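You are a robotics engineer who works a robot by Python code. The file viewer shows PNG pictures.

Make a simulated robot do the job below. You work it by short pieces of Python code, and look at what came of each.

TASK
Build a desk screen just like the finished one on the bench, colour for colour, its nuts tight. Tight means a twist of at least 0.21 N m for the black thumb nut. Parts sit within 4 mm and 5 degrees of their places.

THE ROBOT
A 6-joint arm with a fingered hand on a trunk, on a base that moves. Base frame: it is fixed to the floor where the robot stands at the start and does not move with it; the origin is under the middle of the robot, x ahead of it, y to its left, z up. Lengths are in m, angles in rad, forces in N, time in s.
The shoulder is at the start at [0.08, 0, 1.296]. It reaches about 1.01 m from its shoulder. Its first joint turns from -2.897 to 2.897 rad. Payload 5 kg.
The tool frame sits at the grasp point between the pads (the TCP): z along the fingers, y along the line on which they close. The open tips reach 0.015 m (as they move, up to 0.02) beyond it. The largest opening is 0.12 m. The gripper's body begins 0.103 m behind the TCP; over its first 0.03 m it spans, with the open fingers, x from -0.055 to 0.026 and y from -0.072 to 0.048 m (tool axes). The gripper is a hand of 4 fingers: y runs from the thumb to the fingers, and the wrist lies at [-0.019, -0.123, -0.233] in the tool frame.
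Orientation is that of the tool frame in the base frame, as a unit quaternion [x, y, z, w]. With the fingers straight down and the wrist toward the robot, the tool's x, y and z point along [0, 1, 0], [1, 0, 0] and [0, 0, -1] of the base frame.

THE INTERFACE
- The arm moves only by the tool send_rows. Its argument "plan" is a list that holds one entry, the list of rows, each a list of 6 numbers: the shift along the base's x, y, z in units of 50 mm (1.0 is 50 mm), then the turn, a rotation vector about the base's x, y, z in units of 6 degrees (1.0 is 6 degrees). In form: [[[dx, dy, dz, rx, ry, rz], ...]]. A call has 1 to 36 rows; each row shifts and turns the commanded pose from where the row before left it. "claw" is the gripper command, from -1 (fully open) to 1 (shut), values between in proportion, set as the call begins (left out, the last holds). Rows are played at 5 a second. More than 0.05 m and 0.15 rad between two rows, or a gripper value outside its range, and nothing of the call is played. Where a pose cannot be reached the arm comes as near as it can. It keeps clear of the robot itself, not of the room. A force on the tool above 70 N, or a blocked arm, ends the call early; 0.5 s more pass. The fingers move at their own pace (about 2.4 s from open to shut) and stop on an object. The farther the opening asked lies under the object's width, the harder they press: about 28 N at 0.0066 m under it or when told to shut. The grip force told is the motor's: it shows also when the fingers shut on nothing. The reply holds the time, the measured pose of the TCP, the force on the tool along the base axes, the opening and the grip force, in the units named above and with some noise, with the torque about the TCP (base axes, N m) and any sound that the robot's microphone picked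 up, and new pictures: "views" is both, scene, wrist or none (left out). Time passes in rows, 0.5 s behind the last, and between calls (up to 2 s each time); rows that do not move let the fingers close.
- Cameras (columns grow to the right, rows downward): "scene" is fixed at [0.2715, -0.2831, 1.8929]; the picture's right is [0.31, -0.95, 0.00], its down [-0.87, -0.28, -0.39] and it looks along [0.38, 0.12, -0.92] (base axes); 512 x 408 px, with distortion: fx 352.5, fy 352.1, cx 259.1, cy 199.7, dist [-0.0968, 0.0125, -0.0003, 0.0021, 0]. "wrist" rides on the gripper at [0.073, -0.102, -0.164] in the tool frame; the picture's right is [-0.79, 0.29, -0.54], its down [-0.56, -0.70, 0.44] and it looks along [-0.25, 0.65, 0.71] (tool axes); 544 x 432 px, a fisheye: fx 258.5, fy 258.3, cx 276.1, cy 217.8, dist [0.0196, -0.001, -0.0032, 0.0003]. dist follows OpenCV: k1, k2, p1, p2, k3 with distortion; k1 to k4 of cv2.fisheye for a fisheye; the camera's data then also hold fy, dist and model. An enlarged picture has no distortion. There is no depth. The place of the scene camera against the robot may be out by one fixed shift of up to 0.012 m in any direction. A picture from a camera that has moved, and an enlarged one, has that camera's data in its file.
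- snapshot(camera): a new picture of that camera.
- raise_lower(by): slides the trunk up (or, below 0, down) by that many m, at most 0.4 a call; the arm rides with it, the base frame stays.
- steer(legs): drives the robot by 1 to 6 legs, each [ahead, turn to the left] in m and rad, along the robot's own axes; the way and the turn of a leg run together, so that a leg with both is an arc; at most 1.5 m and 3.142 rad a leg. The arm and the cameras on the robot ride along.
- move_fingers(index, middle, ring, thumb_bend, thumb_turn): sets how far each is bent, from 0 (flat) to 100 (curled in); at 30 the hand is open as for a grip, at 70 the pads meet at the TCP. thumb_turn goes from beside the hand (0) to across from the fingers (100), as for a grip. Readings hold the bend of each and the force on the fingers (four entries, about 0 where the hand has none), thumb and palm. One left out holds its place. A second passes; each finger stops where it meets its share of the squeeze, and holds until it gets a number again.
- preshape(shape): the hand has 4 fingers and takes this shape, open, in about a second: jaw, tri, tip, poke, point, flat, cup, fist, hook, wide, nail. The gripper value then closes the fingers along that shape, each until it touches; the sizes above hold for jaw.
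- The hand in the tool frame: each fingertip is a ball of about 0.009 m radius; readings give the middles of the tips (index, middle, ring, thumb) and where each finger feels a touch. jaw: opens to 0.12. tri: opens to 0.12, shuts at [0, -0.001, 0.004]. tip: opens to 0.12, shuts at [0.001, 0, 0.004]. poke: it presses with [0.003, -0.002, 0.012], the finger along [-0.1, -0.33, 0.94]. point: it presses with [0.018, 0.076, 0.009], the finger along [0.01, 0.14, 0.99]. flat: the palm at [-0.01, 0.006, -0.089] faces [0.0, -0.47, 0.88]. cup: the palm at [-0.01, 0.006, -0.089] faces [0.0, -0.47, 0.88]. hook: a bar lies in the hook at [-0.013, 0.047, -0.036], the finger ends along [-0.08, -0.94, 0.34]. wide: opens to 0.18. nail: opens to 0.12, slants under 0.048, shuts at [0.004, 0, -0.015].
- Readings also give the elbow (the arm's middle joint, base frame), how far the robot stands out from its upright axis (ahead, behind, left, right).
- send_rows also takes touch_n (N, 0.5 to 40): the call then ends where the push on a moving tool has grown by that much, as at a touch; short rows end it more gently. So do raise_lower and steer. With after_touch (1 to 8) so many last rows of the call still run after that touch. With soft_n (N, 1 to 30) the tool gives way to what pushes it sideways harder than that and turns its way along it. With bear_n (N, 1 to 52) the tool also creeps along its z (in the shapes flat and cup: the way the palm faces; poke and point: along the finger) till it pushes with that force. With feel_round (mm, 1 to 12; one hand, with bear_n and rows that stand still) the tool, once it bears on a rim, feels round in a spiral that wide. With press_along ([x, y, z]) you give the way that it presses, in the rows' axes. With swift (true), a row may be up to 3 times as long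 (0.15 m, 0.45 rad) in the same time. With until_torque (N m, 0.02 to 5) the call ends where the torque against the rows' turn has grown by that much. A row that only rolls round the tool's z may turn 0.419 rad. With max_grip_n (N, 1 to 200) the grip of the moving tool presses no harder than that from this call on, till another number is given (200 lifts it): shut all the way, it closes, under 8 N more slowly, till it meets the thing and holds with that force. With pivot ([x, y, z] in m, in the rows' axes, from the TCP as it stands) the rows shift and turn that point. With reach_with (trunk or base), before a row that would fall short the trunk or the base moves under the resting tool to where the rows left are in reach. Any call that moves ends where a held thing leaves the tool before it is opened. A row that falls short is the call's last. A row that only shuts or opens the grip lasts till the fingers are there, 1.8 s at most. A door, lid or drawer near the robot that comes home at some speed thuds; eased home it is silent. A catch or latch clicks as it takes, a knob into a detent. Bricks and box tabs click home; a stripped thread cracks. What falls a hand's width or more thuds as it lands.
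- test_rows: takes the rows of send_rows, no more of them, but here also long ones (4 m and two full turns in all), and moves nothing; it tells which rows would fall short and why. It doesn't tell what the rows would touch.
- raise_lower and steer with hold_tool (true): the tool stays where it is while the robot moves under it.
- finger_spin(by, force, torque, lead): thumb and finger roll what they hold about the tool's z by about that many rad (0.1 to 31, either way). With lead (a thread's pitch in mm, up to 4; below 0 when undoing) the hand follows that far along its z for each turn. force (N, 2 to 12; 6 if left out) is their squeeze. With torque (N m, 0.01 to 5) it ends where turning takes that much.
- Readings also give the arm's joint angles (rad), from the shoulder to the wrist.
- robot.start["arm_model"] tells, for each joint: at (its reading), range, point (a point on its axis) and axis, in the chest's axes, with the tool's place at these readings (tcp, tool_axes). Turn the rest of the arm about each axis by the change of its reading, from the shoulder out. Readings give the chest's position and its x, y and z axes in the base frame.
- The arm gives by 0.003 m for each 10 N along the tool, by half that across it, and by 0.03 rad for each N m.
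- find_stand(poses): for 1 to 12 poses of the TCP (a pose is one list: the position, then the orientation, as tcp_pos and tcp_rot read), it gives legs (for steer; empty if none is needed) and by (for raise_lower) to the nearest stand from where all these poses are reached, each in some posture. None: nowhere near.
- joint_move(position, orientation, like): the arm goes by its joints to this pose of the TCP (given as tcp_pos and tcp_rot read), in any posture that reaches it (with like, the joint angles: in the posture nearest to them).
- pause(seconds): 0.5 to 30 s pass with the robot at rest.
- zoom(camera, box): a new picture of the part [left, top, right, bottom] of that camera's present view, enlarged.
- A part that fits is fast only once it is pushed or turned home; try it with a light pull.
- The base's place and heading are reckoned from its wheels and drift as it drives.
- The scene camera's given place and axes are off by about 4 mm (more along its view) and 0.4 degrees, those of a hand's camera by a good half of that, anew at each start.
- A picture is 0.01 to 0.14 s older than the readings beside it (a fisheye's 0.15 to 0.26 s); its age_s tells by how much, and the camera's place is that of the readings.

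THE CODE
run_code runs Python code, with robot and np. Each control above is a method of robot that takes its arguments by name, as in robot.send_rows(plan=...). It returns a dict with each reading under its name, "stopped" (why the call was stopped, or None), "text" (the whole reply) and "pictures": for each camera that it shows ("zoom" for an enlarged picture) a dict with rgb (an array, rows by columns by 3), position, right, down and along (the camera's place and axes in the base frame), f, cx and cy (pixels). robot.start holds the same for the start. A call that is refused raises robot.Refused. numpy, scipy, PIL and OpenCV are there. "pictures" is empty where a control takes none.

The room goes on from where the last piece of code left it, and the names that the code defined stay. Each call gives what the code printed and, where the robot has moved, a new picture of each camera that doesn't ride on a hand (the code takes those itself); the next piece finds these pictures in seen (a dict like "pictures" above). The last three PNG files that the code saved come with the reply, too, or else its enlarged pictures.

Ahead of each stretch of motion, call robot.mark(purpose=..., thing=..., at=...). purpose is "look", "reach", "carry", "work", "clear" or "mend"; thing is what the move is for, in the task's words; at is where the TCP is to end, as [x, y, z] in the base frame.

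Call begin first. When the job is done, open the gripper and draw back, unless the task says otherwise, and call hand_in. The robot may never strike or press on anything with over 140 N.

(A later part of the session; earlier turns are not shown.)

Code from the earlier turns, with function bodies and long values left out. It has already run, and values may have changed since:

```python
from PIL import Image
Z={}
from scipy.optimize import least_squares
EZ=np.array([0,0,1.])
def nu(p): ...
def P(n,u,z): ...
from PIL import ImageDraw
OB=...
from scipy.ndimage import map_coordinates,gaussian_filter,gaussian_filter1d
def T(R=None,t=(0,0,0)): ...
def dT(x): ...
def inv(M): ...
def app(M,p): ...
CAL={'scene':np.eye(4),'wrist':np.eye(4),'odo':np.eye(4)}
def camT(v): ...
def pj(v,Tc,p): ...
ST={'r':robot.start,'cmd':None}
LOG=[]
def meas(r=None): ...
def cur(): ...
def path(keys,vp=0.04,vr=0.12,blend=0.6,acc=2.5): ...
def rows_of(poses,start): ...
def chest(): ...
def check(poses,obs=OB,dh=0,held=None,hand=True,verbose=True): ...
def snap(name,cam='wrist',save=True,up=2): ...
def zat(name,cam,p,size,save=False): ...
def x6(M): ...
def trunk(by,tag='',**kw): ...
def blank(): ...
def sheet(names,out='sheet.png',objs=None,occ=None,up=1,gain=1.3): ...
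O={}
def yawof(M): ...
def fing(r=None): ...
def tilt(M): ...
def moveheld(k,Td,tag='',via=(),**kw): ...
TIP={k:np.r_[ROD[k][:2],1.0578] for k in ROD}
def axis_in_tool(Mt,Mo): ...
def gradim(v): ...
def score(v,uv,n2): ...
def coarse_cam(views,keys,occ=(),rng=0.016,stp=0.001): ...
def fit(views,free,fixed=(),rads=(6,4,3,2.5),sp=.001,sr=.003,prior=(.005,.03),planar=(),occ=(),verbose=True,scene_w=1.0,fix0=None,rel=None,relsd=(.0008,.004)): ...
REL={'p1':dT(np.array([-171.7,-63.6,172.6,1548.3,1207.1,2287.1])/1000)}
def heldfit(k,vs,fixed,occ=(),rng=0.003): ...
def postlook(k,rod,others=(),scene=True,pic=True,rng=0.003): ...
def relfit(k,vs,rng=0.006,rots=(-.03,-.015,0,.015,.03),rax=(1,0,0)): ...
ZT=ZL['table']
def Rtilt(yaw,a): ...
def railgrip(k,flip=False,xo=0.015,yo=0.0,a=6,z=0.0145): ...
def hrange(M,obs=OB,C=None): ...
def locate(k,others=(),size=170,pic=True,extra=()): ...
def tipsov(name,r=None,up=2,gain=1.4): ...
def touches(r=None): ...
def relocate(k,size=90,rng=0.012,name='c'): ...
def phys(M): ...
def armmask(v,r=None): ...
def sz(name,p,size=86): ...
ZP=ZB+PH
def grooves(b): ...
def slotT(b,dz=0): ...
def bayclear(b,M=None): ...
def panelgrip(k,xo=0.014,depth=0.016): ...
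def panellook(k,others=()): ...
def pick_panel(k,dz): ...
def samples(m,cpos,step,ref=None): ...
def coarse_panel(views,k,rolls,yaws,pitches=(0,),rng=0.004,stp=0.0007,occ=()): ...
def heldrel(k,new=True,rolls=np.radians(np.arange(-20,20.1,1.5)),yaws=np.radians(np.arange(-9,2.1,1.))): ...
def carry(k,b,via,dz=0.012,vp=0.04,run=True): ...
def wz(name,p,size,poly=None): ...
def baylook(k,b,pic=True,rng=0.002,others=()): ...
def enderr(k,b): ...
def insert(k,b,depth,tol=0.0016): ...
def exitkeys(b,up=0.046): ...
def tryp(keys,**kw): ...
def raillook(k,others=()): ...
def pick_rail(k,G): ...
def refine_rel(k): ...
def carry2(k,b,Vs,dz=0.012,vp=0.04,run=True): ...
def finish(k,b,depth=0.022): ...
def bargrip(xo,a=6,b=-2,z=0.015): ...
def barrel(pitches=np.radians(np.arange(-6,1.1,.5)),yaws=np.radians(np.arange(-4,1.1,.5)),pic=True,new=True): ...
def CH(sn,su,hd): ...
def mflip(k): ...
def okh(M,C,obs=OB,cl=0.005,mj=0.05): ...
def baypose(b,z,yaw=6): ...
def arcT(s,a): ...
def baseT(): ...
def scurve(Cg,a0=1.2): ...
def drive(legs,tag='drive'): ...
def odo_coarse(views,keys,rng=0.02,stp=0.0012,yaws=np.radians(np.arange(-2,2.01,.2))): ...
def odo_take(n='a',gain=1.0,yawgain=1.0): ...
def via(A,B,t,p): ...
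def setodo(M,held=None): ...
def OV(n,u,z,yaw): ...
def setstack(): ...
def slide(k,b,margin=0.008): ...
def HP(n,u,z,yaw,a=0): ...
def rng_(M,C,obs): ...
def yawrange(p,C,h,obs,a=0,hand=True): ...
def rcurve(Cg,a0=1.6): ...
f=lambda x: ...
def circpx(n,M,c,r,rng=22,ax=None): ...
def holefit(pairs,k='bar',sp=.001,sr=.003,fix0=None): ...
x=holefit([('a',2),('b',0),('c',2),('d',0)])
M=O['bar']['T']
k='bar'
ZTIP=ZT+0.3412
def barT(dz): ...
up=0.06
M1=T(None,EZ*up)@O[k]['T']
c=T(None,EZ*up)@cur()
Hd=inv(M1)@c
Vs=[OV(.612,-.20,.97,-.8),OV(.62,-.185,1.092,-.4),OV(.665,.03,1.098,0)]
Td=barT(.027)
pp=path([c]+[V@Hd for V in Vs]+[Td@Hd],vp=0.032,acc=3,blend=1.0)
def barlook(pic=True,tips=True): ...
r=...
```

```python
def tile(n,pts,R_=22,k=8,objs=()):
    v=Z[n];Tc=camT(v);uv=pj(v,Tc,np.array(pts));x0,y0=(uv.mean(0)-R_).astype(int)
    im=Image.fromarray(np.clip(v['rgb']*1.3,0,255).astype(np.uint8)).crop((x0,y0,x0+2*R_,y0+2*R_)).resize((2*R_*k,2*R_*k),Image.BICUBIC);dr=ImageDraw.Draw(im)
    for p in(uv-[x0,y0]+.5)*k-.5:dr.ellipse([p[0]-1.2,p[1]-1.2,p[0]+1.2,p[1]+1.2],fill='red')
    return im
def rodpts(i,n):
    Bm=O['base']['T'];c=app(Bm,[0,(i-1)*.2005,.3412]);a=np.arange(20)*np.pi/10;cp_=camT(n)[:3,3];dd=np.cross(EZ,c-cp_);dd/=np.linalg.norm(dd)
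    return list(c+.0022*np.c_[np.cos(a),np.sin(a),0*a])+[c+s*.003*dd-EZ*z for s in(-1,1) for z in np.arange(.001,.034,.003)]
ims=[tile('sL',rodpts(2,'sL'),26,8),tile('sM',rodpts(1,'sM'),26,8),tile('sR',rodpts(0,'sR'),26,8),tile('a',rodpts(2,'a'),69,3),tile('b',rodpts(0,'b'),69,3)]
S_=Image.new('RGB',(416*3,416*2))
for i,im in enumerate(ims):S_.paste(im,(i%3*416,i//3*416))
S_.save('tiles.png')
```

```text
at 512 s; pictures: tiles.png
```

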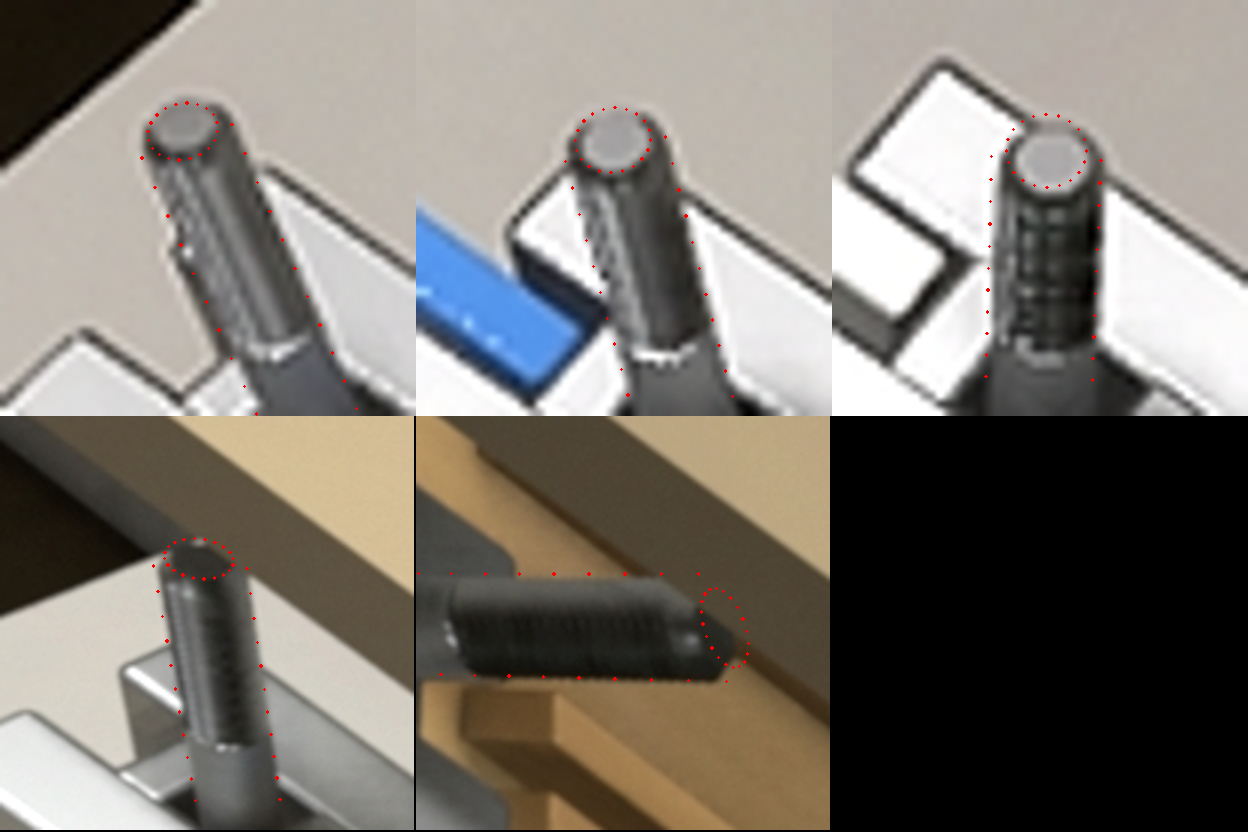

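```python
r=moveheld(k,barT(.004),'align',via=[barT(.012)],vp=0.006,vr=0.008,acc=1,blend=.4,hold=3);fing()
e=barlook()
```

```text
align t514.1 nuz [0.6593 0.2412 1.0766]  err mm [-0.5 -0.2 -1. ] mrad [ 7. -5. -2.] F [-0.7  0.3 -1.3] M [-0.01 -0.06  0.01] w 0.02 g 21.8 h 1.5402 stop: None
   ff [9.6, 5.8, 3.0, 0.1, 18.5, 0.0] bend [64.0, 65.0, 67.0, 63.0, 100.0] tips [[8.4, 18.3, 3.9], [-14.7, 17.4, 3.9], [-35.8, 14.1, 0.5], [-1.1, -22.5, 4.1]] ['touch: [[0.0082, 0.013, 0.0045], [-0.014, 0.0103, 0.005], [-0.0358, 0.0082, -0.0002], [-0.0005, -0.015, 0.0044]]']
    a 2 [ 14.2 -23.1] 0.22;    b 0 [ -5.3 -23.2] 0.21;    c 0 [ 12.5 -11. ] 0.87;    d 2 [-13.1  11. ] 1.0; res px [-0. -0.  0. -0.]
  fix [-3.8  1.2 -0.3  2.7  1.1 -3.4] d [ -0.3  -0.5   0.2   1.6 -41.3  -1.2  -0.1   0.5   7.    0.2  -0.4 -12.7   0.1  -0.1   3. ] sd [ 0.1  0.1  0.2  0.6  4.1  0.4  0.2  0.2  3.1  0.2  0.2 11.5  0.1  0.1  4.1]
   a/bar:55/57 a/p1:33/45 b/bar:54/55 b/p3:32/55 e/bar:60/67 e/p2:40/91 f/bar:22/23 f/p1:88/151 f/p2:23/47 f/base:50/95 c/bar:85/89 c/p2:8/11 c/p3:125/161 c/base:34/42 d/bar:40/40
  holes-rods (n,u,up) L [-8.87 -0.52  6.63] M [-0.39 -0.33  4.1 ] R [ 8.08 -0.13  1.56] roll -2.4 rel [   -7.1    51.6   212.3  2417.8 -1296.4   976.9]
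at 514 s; pictures: scene, sheet.png
```

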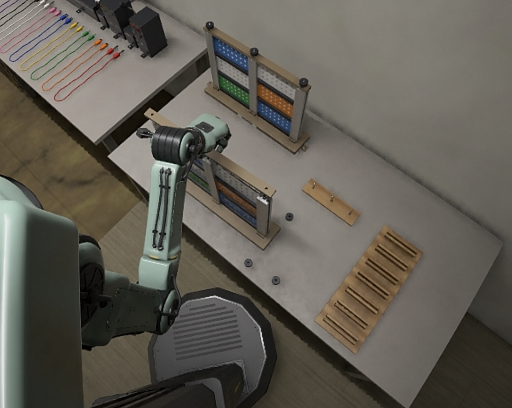

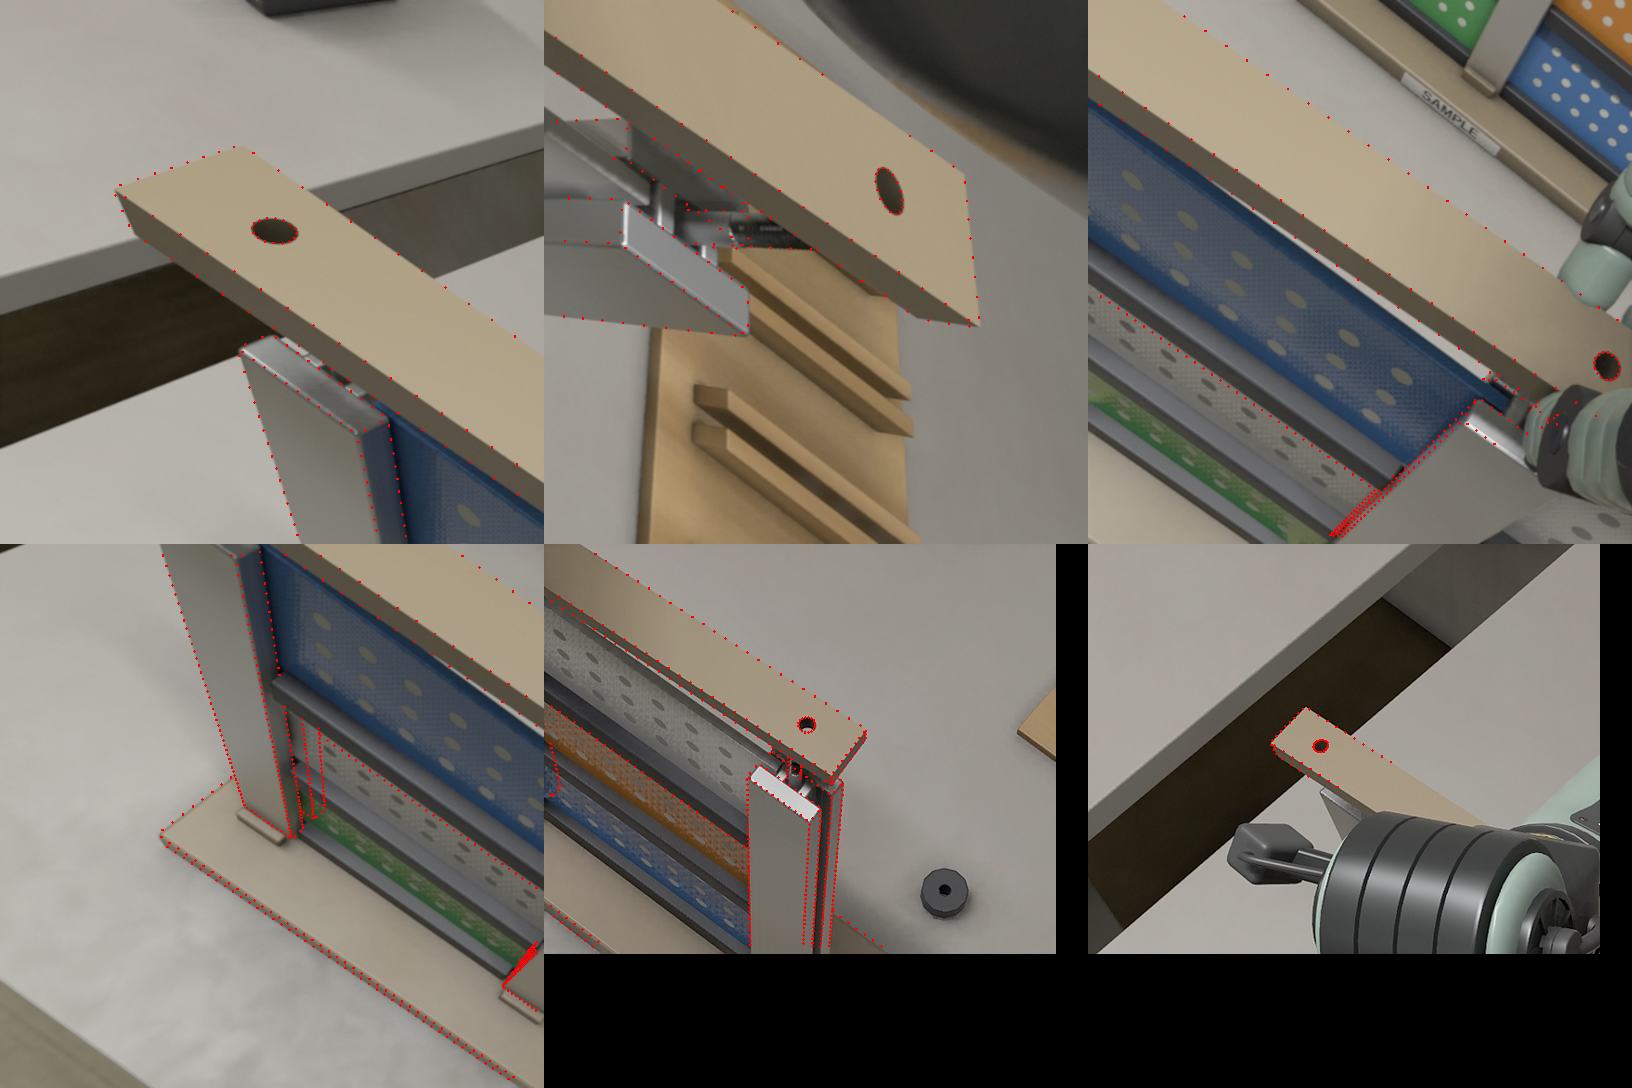

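```python
r=moveheld(k,barT(.004),'align',vp=0.004,vr=0.015,acc=1,hold=3);fing()
e=barlook()
```

```text
align t515.8 nuz [0.6621 0.2422 1.0778]  err mm [1.3 0.3 0.3] mrad [ 1. -7.  1.] F [-0.4  0.9 -2. ] M [ 0.02  0.04 -0.03] w 0.0199 g 21.6 h 1.5402 stop: None
   ff [9.6, 5.9, 2.5, 0.0, 17.9, 0.0] bend [64.0, 65.0, 67.0, 63.0, 100.0] tips [[6.4, 18.9, 3.6], [-14.7, 17.4, 3.9], [-35.8, 14.1, 0.5], [-1.1, -22.5, 4.1]] ['touch: [[0.0082, 0.0128, 0.0041], [-0.014, 0.0105, 0.0052], [-0.0363, 0.0075, 0.0005], [-0.0016, -0.0156, 0.0021]]']
    a 2 [10.7  2.1] 0.99;    b 0 [ 8.9 11.8] 0.97;    c 0 [-2.2  0.7] 0.97;    d 2 [ 4.4 -1.3] 1.0; res px [ 0.2 -0.2  0.1 -0.3 -0.5  0.7 -0.4  0.6]
  fix [-3.5  1.4 -1.1  1.8  1.3 -2.8] d [-0.1 -0.4  0.2  1.4  0.3 -0.9  0.4  0.1  0.6 -0.1 -0.   7.8 -0.2 -0.1 -5.6] sd [0.1 0.1 0.2 0.6 3.9 0.4 0.1 0.2 2.8 0.2 0.2 9.6 0.1 0.1 4.1]
   a/bar:52/54 a/p1:40/61 b/bar:56/58 b/p3:28/42 e/bar:63/68 e/p2:60/128 f/bar:24/24 f/p1:98/155 f/p2:26/37 f/base:41/74 c/bar:82/88 c/p2:4/8 c/p3:120/152 c/base:29/34 d/bar:31/31
  holes-rods (n,u,up) L [ 1.49 -1.25  1.66] M [-0.05 -1.23  4.2 ] R [-1.59 -1.21  6.73] roll -0.1 rel [   -6.9    51.7   212.4  2415.9 -1284.7   968.1]
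at 516 s; pictures: scene, sheet.png
```

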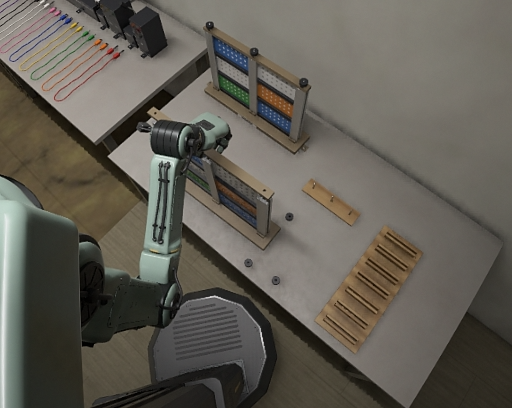

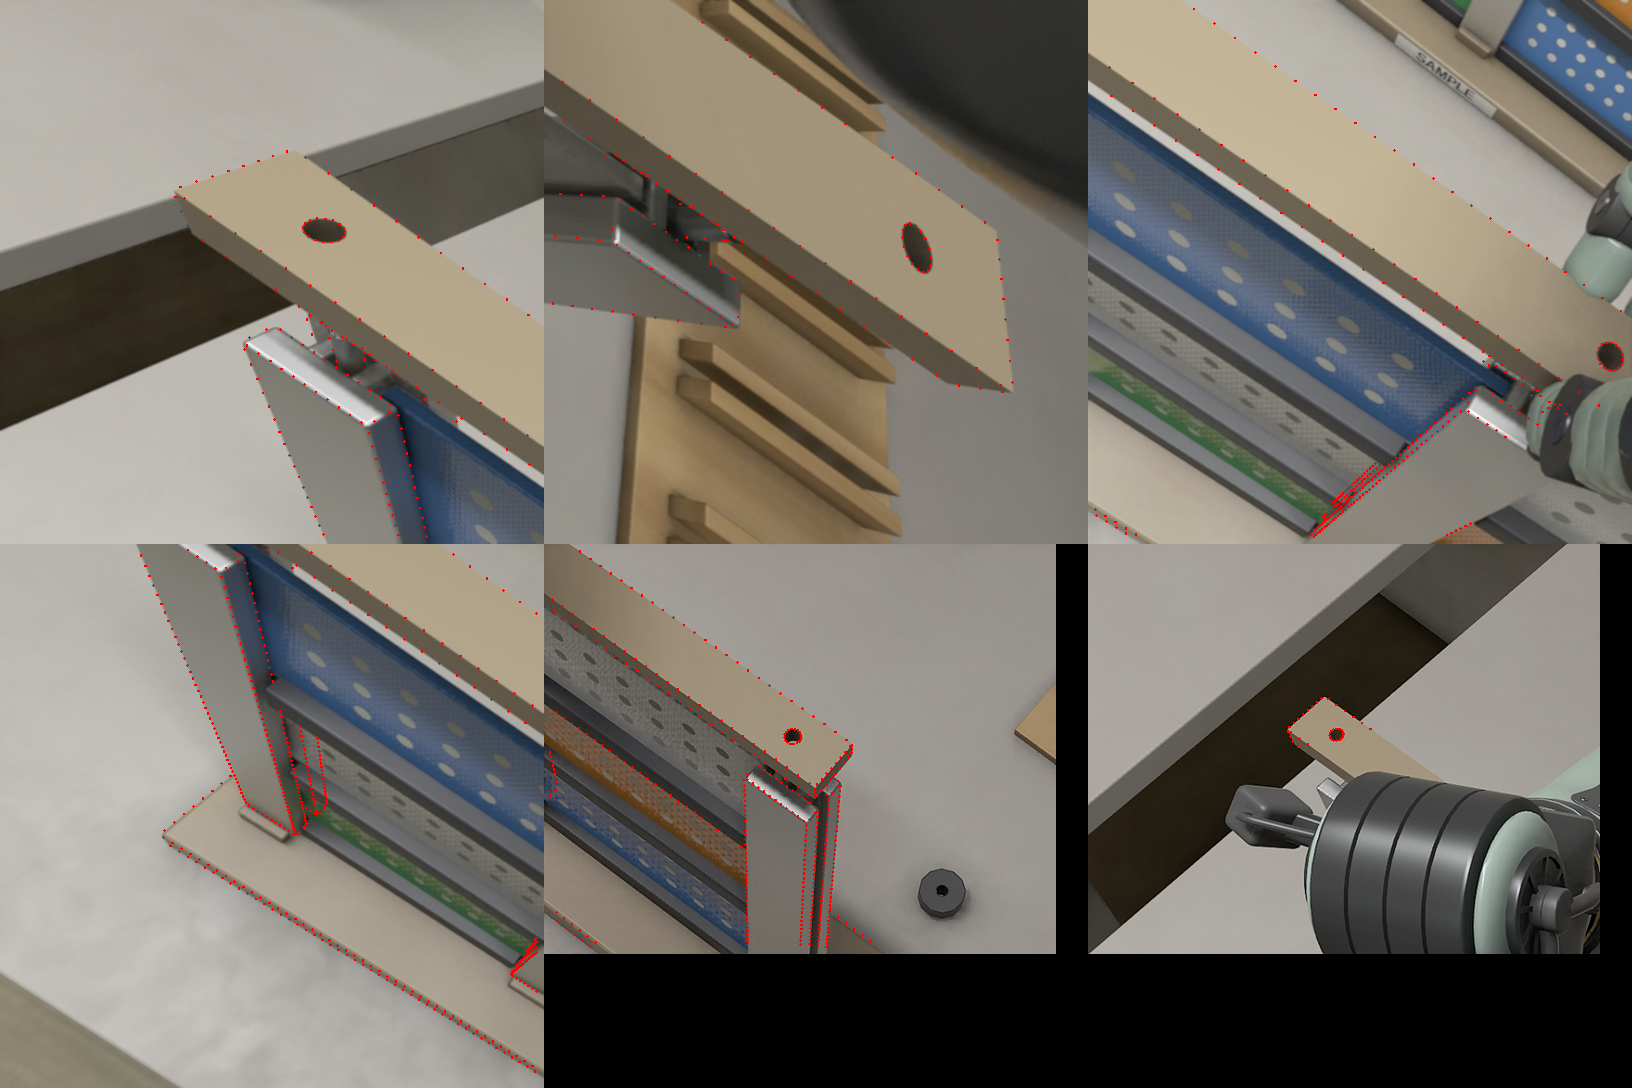

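```python
r=moveheld(k,barT(.0028),'trim',vp=0.003,vr=0.008,acc=1,hold=3);fing()
e=barlook()
```

```text
trim t517.1 nuz [0.6597 0.2423 1.0766]  err mm [-1.2 -0.6  0.6] mrad [ 2.  2. -5.] F [ 0.2 -0.5 -1.1] M [-0.04  0.04 -0.04] w 0.02 g 21.9 h 1.5402 stop: None
   ff [11.0, 6.4, 2.4, 0.0, 19.8, 0.0] bend [64.0, 65.0, 67.0, 62.0, 100.0] tips [[6.4, 18.9, 3.6], [-14.7, 17.4, 3.9], [-35.8, 14.1, 0.5], [1.0, -21.6, 2.7]] ['touch: [[0.0071, 0.0131, 0.0042], [-0.013, 0.0096, 0.0056], [-0.0345, 0.0071, 0.0002], [-0.0008, -0.0132, 0.0032]]']
    a 2 [13.9 -4.1] 0.99;    b 0 [ 4.8 14.2] 0.97;    c 0 [-4.3  3.6] 1.0;    d 2 [ 4.9 -3.6] 1.0; res px [ 0.1 -0.  -0.2  0.3  0.4 -0.8 -0.2  0.1]
  fix [-2.4  1.7 -0.   0.7  1.9 -2.6] d [-0.3 -0.   0.2 -1.  14.3 -1.6  0.  -0.   0.9 -0.1 -0.3  4.3 -0.5 -0.2  0.7] sd [0.1 0.1 0.2 0.6 3.8 0.4 0.1 0.2 2.8 0.2 0.2 9.4 0.1 0.1 4.2]
   a/bar:50/54 a/p1:37/62 b/bar:56/59 b/p3:20/31 e/bar:63/68 e/p2:60/126 f/bar:23/23 f/p1:95/153 f/p2:27/39 f/base:42/74 c/bar:89/89 c/p2:10/22 c/p3:123/148 c/base:31/36 d/bar:32/33
  holes-rods (n,u,up) L [4.01 0.43 2.45] M [-0.55  0.49  3.43] R [-5.12  0.54  4.41] roll 1.4 rel [   -7.2    51.2   212.5  2406.7 -1260.9   975.3]
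at 517 s; pictures: scene, sheet.png
```

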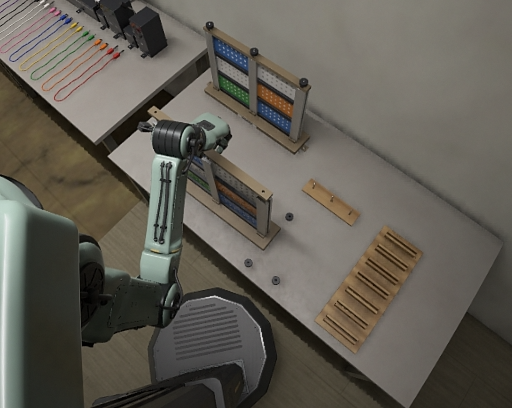

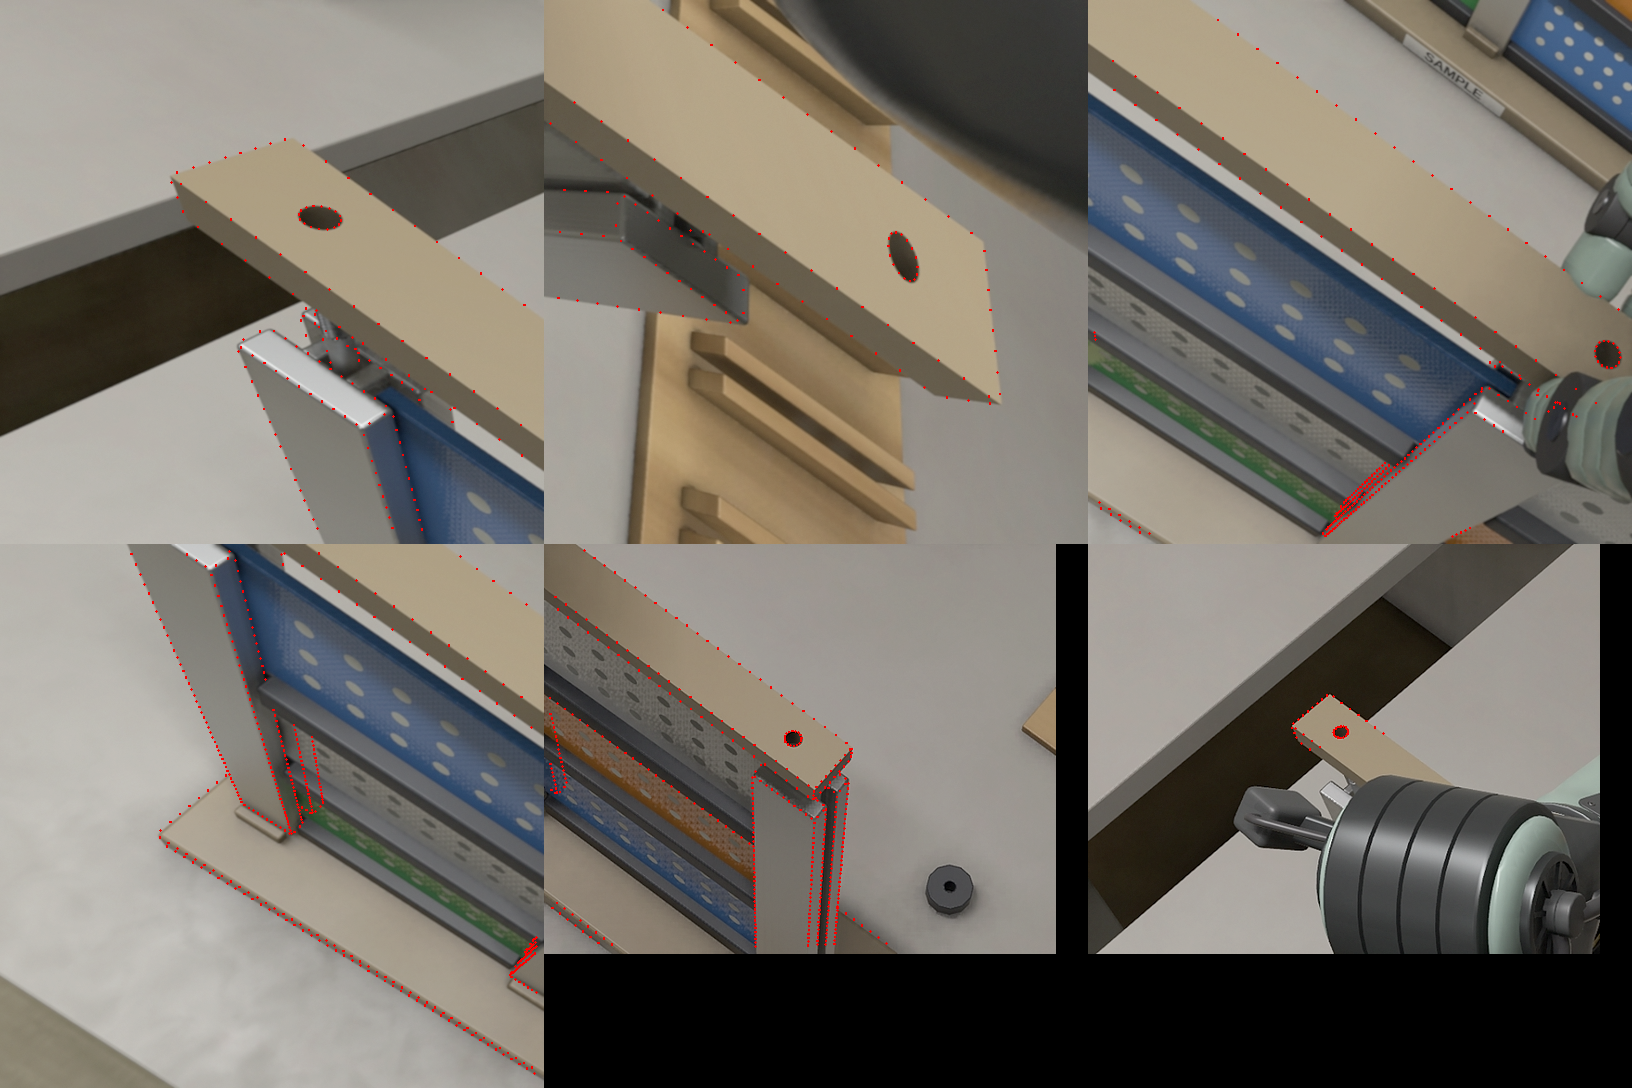

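```python
r=moveheld(k,barT(.0055),'firm',vp=0.003,vr=0.012,acc=1,hold=5,claw=1.0,max_grip_n=200);fing()
e=barlook()
```

```text
firm t519.0 nuz [0.6619 0.2431 1.0777]  err mm [ 0.8  0.7 -0.5] mrad [ 6.  0. -1.] F [ 0.4 -0.1 -2.5] M [-0.    0.01  0.03] w 0.0196 g 28.3 h 1.5402 stop: None
   ff [14.4, 7.2, 3.1, 0.1, 24.6, 0.1] bend [64.0, 65.0, 68.0, 63.0, 100.0] tips [[8.1, 19.2, 3.7], [-14.7, 17.4, 3.9], [-36.1, 13.4, -1.7], [0.9, -20.8, 3.1]] ['touch: [[0.0089, 0.013, 0.0041], [-0.0128, 0.01, 0.0044], [-0.0343, 0.0073, 0.0007], [-0.0003, -0.014, 0.0025]]']
    a 2 [-1.6  1.9] 0.99;    b 0 [ 4.  -0.7] 0.98;    c 0 [-1.1 -1.5] 0.94;    d 2 [-0.5  0.6] 1.0; res px [-0.  -0.  -0.   0.1  0.1 -0.1  0.1  0.1]
  fix [-1.5  1.2 -0.4  1.   1.5 -1.3] d [ -0.6  -0.6   0.7   1.8 -10.4  -1.    0.1   0.3   3.4   0.2  -0.4  -1.5  -0.2  -0.2   1.1] sd [0.1 0.1 0.2 0.6 3.9 0.4 0.1 0.2 2.8 0.2 0.2 8.9 0.1 0.1 4.3]
   a/bar:56/57 a/p1:38/57 b/bar:57/58 b/p3:21/45 e/bar:62/68 e/p2:53/110 f/bar:23/23 f/p1:94/153 f/p2:31/47 f/base:39/74 c/bar:87/89 c/p2:10/18 c/p3:114/149 c/base:30/34 d/bar:39/39
  holes-rods (n,u,up) L [-0.55  0.34  6.81] M [0.47 0.34 6.7 ] R [1.49 0.34 6.59] roll -0.7 rel [   -7.2    51.1   212.4  2411.5 -1266.3   961.8]
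at 519 s; pictures: scene, sheet.png
```

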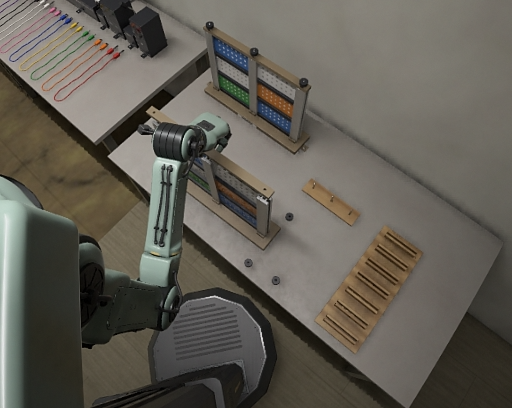

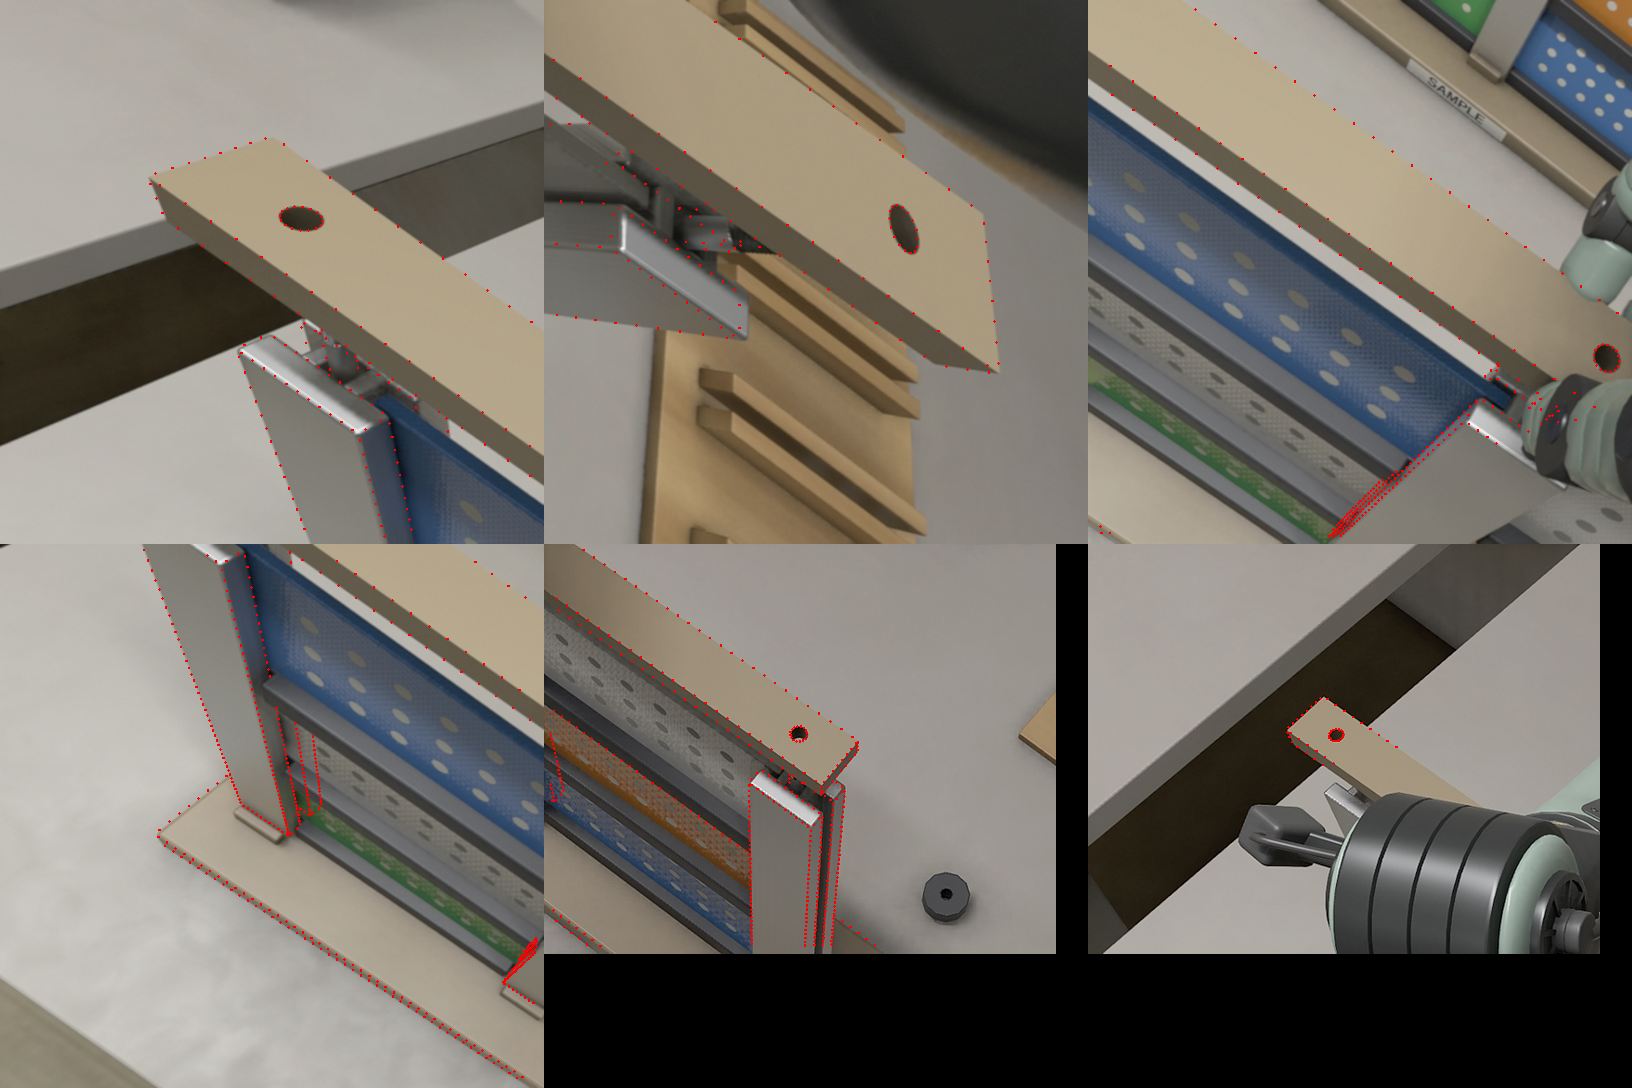

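```python
z0=(CAL['odo']@meas())[2,3]
r=trunk(-0.016,'onto rods',touch_n=4);fing();print('went',(z0-(CAL['odo']@meas())[2,3])*1000)
ST['cmd']=None if r['stopped'] else ST['cmd']
e=barlook()
```

```text
onto rods t520.6 nuz [0.6606 0.2425 1.0632]  err mm [-0.5  0.1  1. ] mrad [ 6.  0. -1.] F [ 0.3 -0.2 -2.1] M [ 0.01  0.   -0.06] w 0.0197 g 27.6 h 1.5254 stop: None
   ff [14.5, 7.2, 2.6, 0.1, 24.6, 0.0] bend [64.0, 65.0, 68.0, 63.0, 100.0] tips [[8.1, 19.2, 3.7], [-14.7, 17.4, 3.9], [-36.1, 13.4, -1.7], [0.9, -20.8, 3.1]] ['touch: [[0.009, 0.0131, 0.0033], [-0.0129, 0.0102, 0.0036], [-0.0345, 0.0078, 0.0], [0.0001, -0.0138, 0.0031]]']
went 14.50000000000018
    a 2 [ 4.9 -0.1] 0.97;    b 0 [3.5 6.7] 0.97;    c 0 [-1.5  2. ] 0.82;    d 2 [ 1.9 -0.7] 0.92; res px [ 0.1  0.  -0.1  0.2  0.3 -0.5 -0.2 -0. ]
  fix [-3.   2.2  0.7  1.9  1.1 -2.2] d [  0.4   0.6  -1.1   0.6   6.9   0.1   0.   -0.1  -3.9   0.2   0.7 -13.    0.6   0.4  -0.1] sd [ 0.1  0.1  0.2  0.6  4.2  0.4  0.2  0.2  3.   0.2  0.2 12.6  0.1  0.1  3.7]
   a/bar:52/54 a/p1:32/48 b/bar:51/56 b/p3:20/33 e/bar:63/68 e/p2:50/103 f/bar:24/24 f/p1:88/146 f/p2:15/34 f/base:60/93 c/bar:89/90 c/p2:11/15 c/p3:123/153 c/base:36/38 d/bar:40/40
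  holes-rods (n,u,up) L [ 1.02  0.64 -9.85] M [ 0.85  0.64 -9.74] R [ 0.69  0.64 -9.63] roll -0.3 rel [   -7.2    51.2   212.2  2406.5 -1257.8   965.7]
at 521 s; pictures: scene, sheet.png
```

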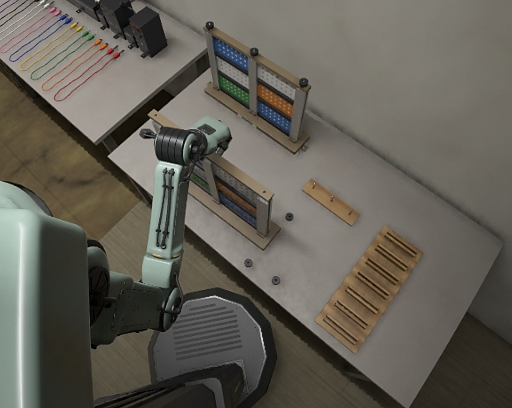

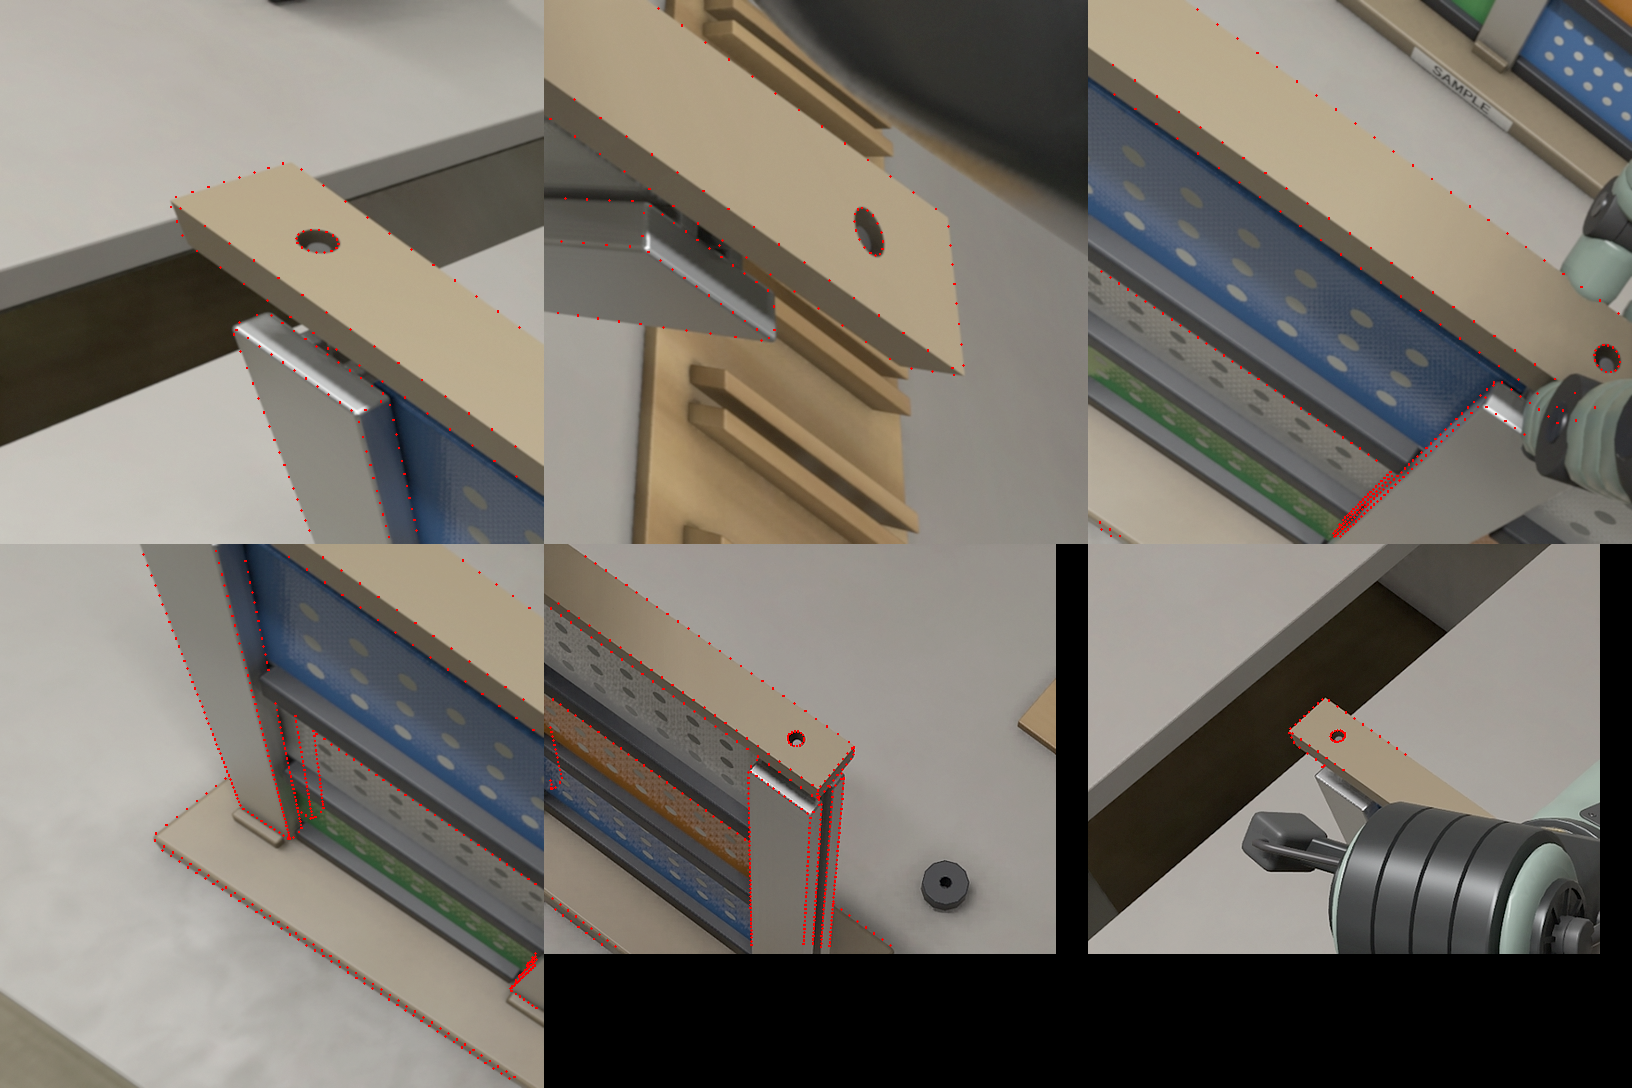

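```python
z0=(CAL['odo']@meas())[2,3]
r=trunk(-0.030,'seat bar',touch_n=6);fing();print('went',(z0-(CAL['odo']@meas())[2,3])*1000)
e=barlook();print('seat would be',(ZP-ZTIP)*1000)
```

```text
seat bar t522.8 nuz [0.6613 0.2427 1.0408]  F [ 0.3 -0.2 -1.1] M [-0.04  0.06 -0.01] w 0.0198 g 28.2 h 1.5009 stop: the force on the tool changed by as much as was asked; the commanded pose is now the measured one
   ff [14.8, 7.5, 2.7, 0.0, 25.0, 0.0] bend [64.0, 66.0, 68.0, 63.0, 100.0] tips [[8.1, 19.2, 3.7], [-14.7, 17.4, 3.9], [-36.1, 13.4, -1.7], [0.9, -20.8, 3.1]] ['touch: [[0.0099, 0.0132, 0.0045], [-0.0128, 0.0102, 0.0042], [-0.0347, 0.0068, 0.0002], [-0.0001, -0.0148, 0.003]]']
went 22.399999999999977
    a 2 [-0.5 -2.4] 0.47;    b 0 [-4.1  0.9] 0.55;    c 0 [0.7 0.4] 0.81;    d 2 [-1.  -1.7] 0.61; res px [-0.1 -0.4  0.2 -0.3 -0.5  0.7  0.6  0.8]
  fix [-2.3  0.2 -1.4  3.4  1.8 -2. ] d [ 0.  -0.1  0.5 -0.6  0.6  0.4  0.3  0.7  7.   0.2 -0.2  6.5  0.1  0.1 -8.4] sd [ 0.1  0.1  0.1  0.6  4.2  0.4  0.2  0.3  2.9  0.3  0.2 12.6  0.1  0.1  4.8]
   a/bar:49/54 a/p1:34/35 b/bar:46/53 b/p3:15/22 e/bar:52/68 e/p2:43/103 e/base:6/34 f/bar:26/28 f/p1:85/143 f/p2:10/16 f/base:52/86 c/bar:87/89 c/p2:12/18 c/p3:144/168 c/base:62/70 d/bar:38/44 d/p1:3/3
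  holes-rods (n,u,up) L [  0.73   0.54 -31.1 ] M [  0.68   0.54 -31.46] R [  0.62   0.54 -31.81] roll -0.3 rel [   -7.2    51.2   212.2  2409.  -1256.6   969.3]
seat would be -33.26999999999991
at 523 s; pictures: scene, sheet.png
```

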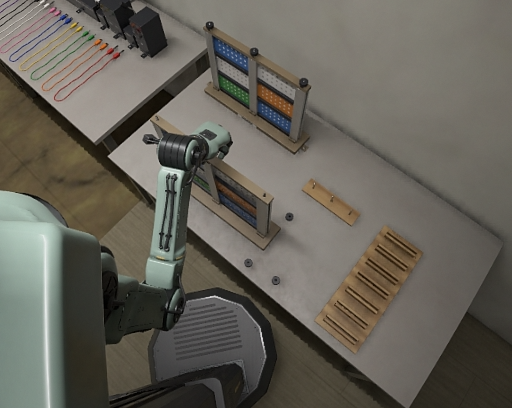

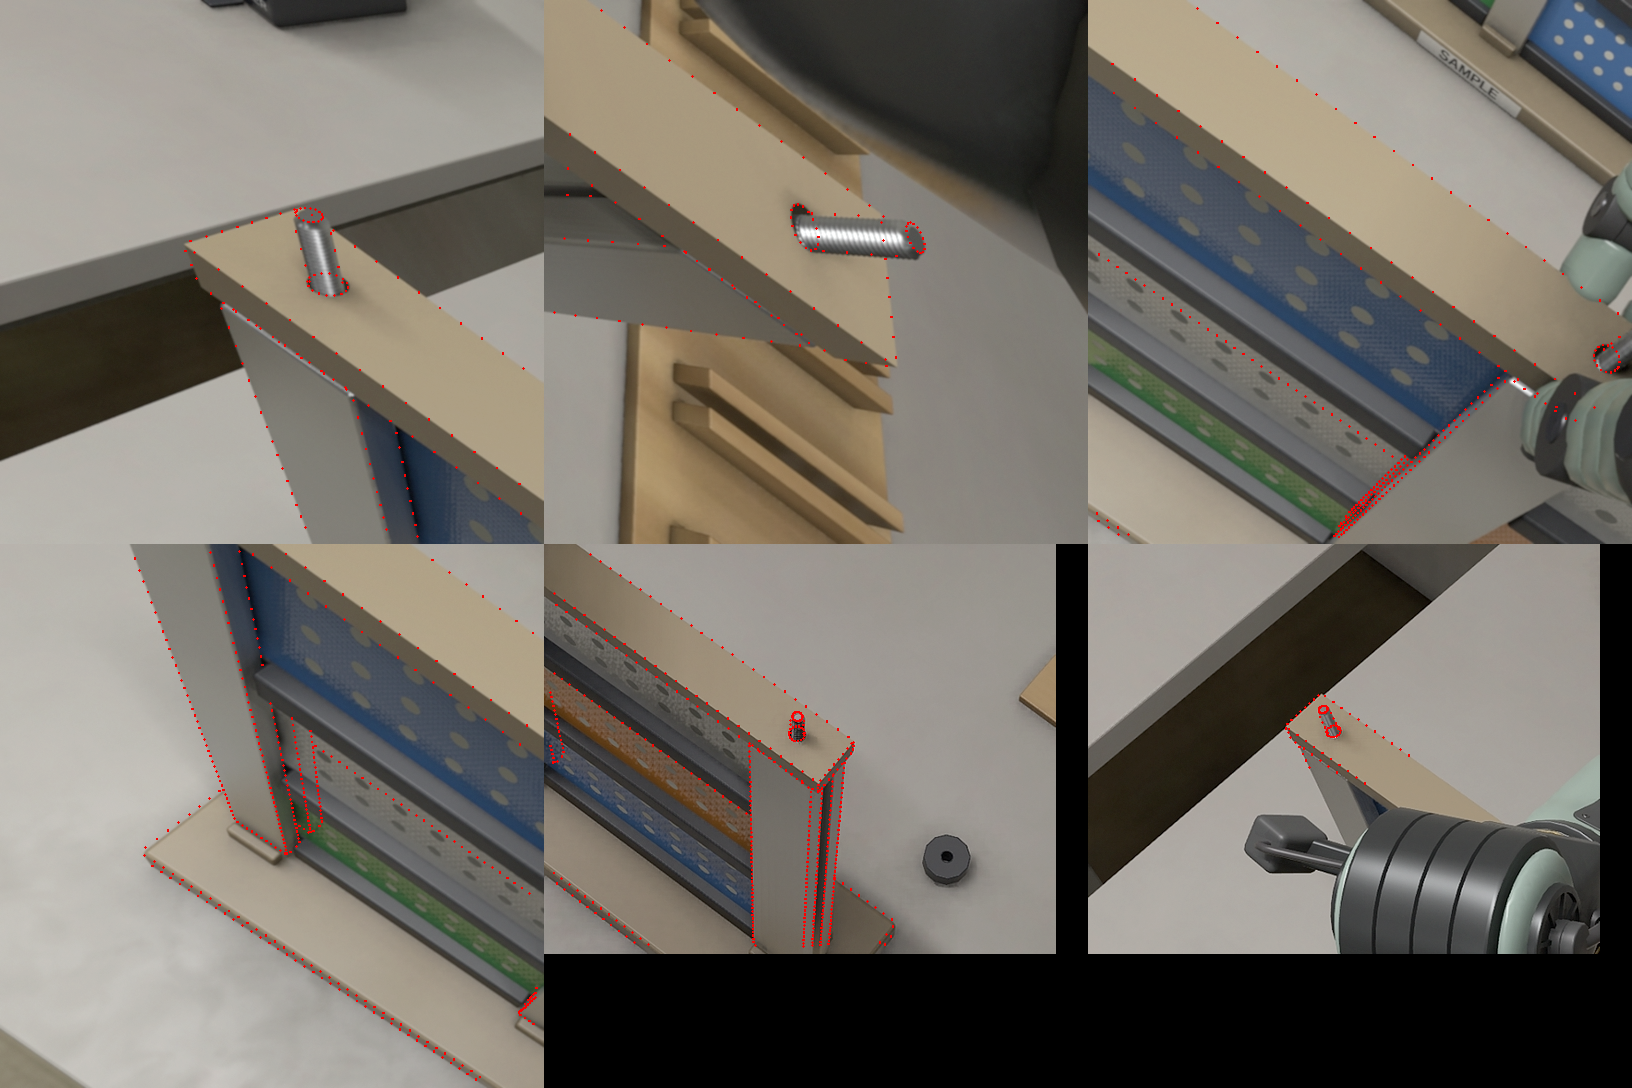

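```python
O['bar']['T']=barT(ZP-ZTIP)
OB['top']=([.645,.019,1.0],[.673,.467,1.037]);OBN=dict(OB)
C=chest();print('  yaw -120..140')
for nm,p,hs in[('rL',(.659,.443,1.06),(1.46,1.48,1.50)),('rM',(.659,.243,1.06),(1.46,1.48,1.5)),('rR',(.659,.042,1.06),(1.46,1.48,1.5)),('n1',(.761,.005,.735),(1.44,1.46,1.48,1.5)),('n2',(.542,.016,.735),(1.44,1.46,1.48,1.5)),('n3',(.552,-.0915,.735),(1.44,1.46,1.48,1.5))]:
    print('  ',nm,'  '.join('%.2f '%h+yawrange(p,C,h,OBN,hand=nm[0]=='n') for h in hs))
ST['wv']=snap('w')
zat('s1','wrist',P(1.04,.38,1.045),40);zat('s2','wrist',P(1.04,.58,1.045),40)
for n_ in('n1','n2','n3'):sz('z'+n_,O[n_]['T'][:3,3]+EZ*.016,60)
sheet(['s1','s2','zn1','zn2','zn3'],objs=[O[j] for j in('n1','n2','n3')])
```

```text
yaw -120..140
   rL 1.46 ...........#############...  1.48 ..........###############..  1.50 ..........###############..
   rM 1.46 ...........#########.......  1.48 ..........###########......  1.50 .........############......
   rR 1.46 .........#######...........  1.48 ........#########..........  1.50 .......###########.........
   n1 1.44 ............|....#####.....  1.46 ............|....####......  1.48 ............|....###.......  1.50 ............|....##........
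   n2 1.44 ....##.....###.....#####...  1.46 ....##.....###.....#######.  1.48 ....##.....###.....#######.  1.50 ....###....###.....#######.
   n3 1.44 .....##################....  1.46 .....###################...  1.48 .....######################  1.50 .....######################
at 523 s; pictures: w.png, sheet.png
```

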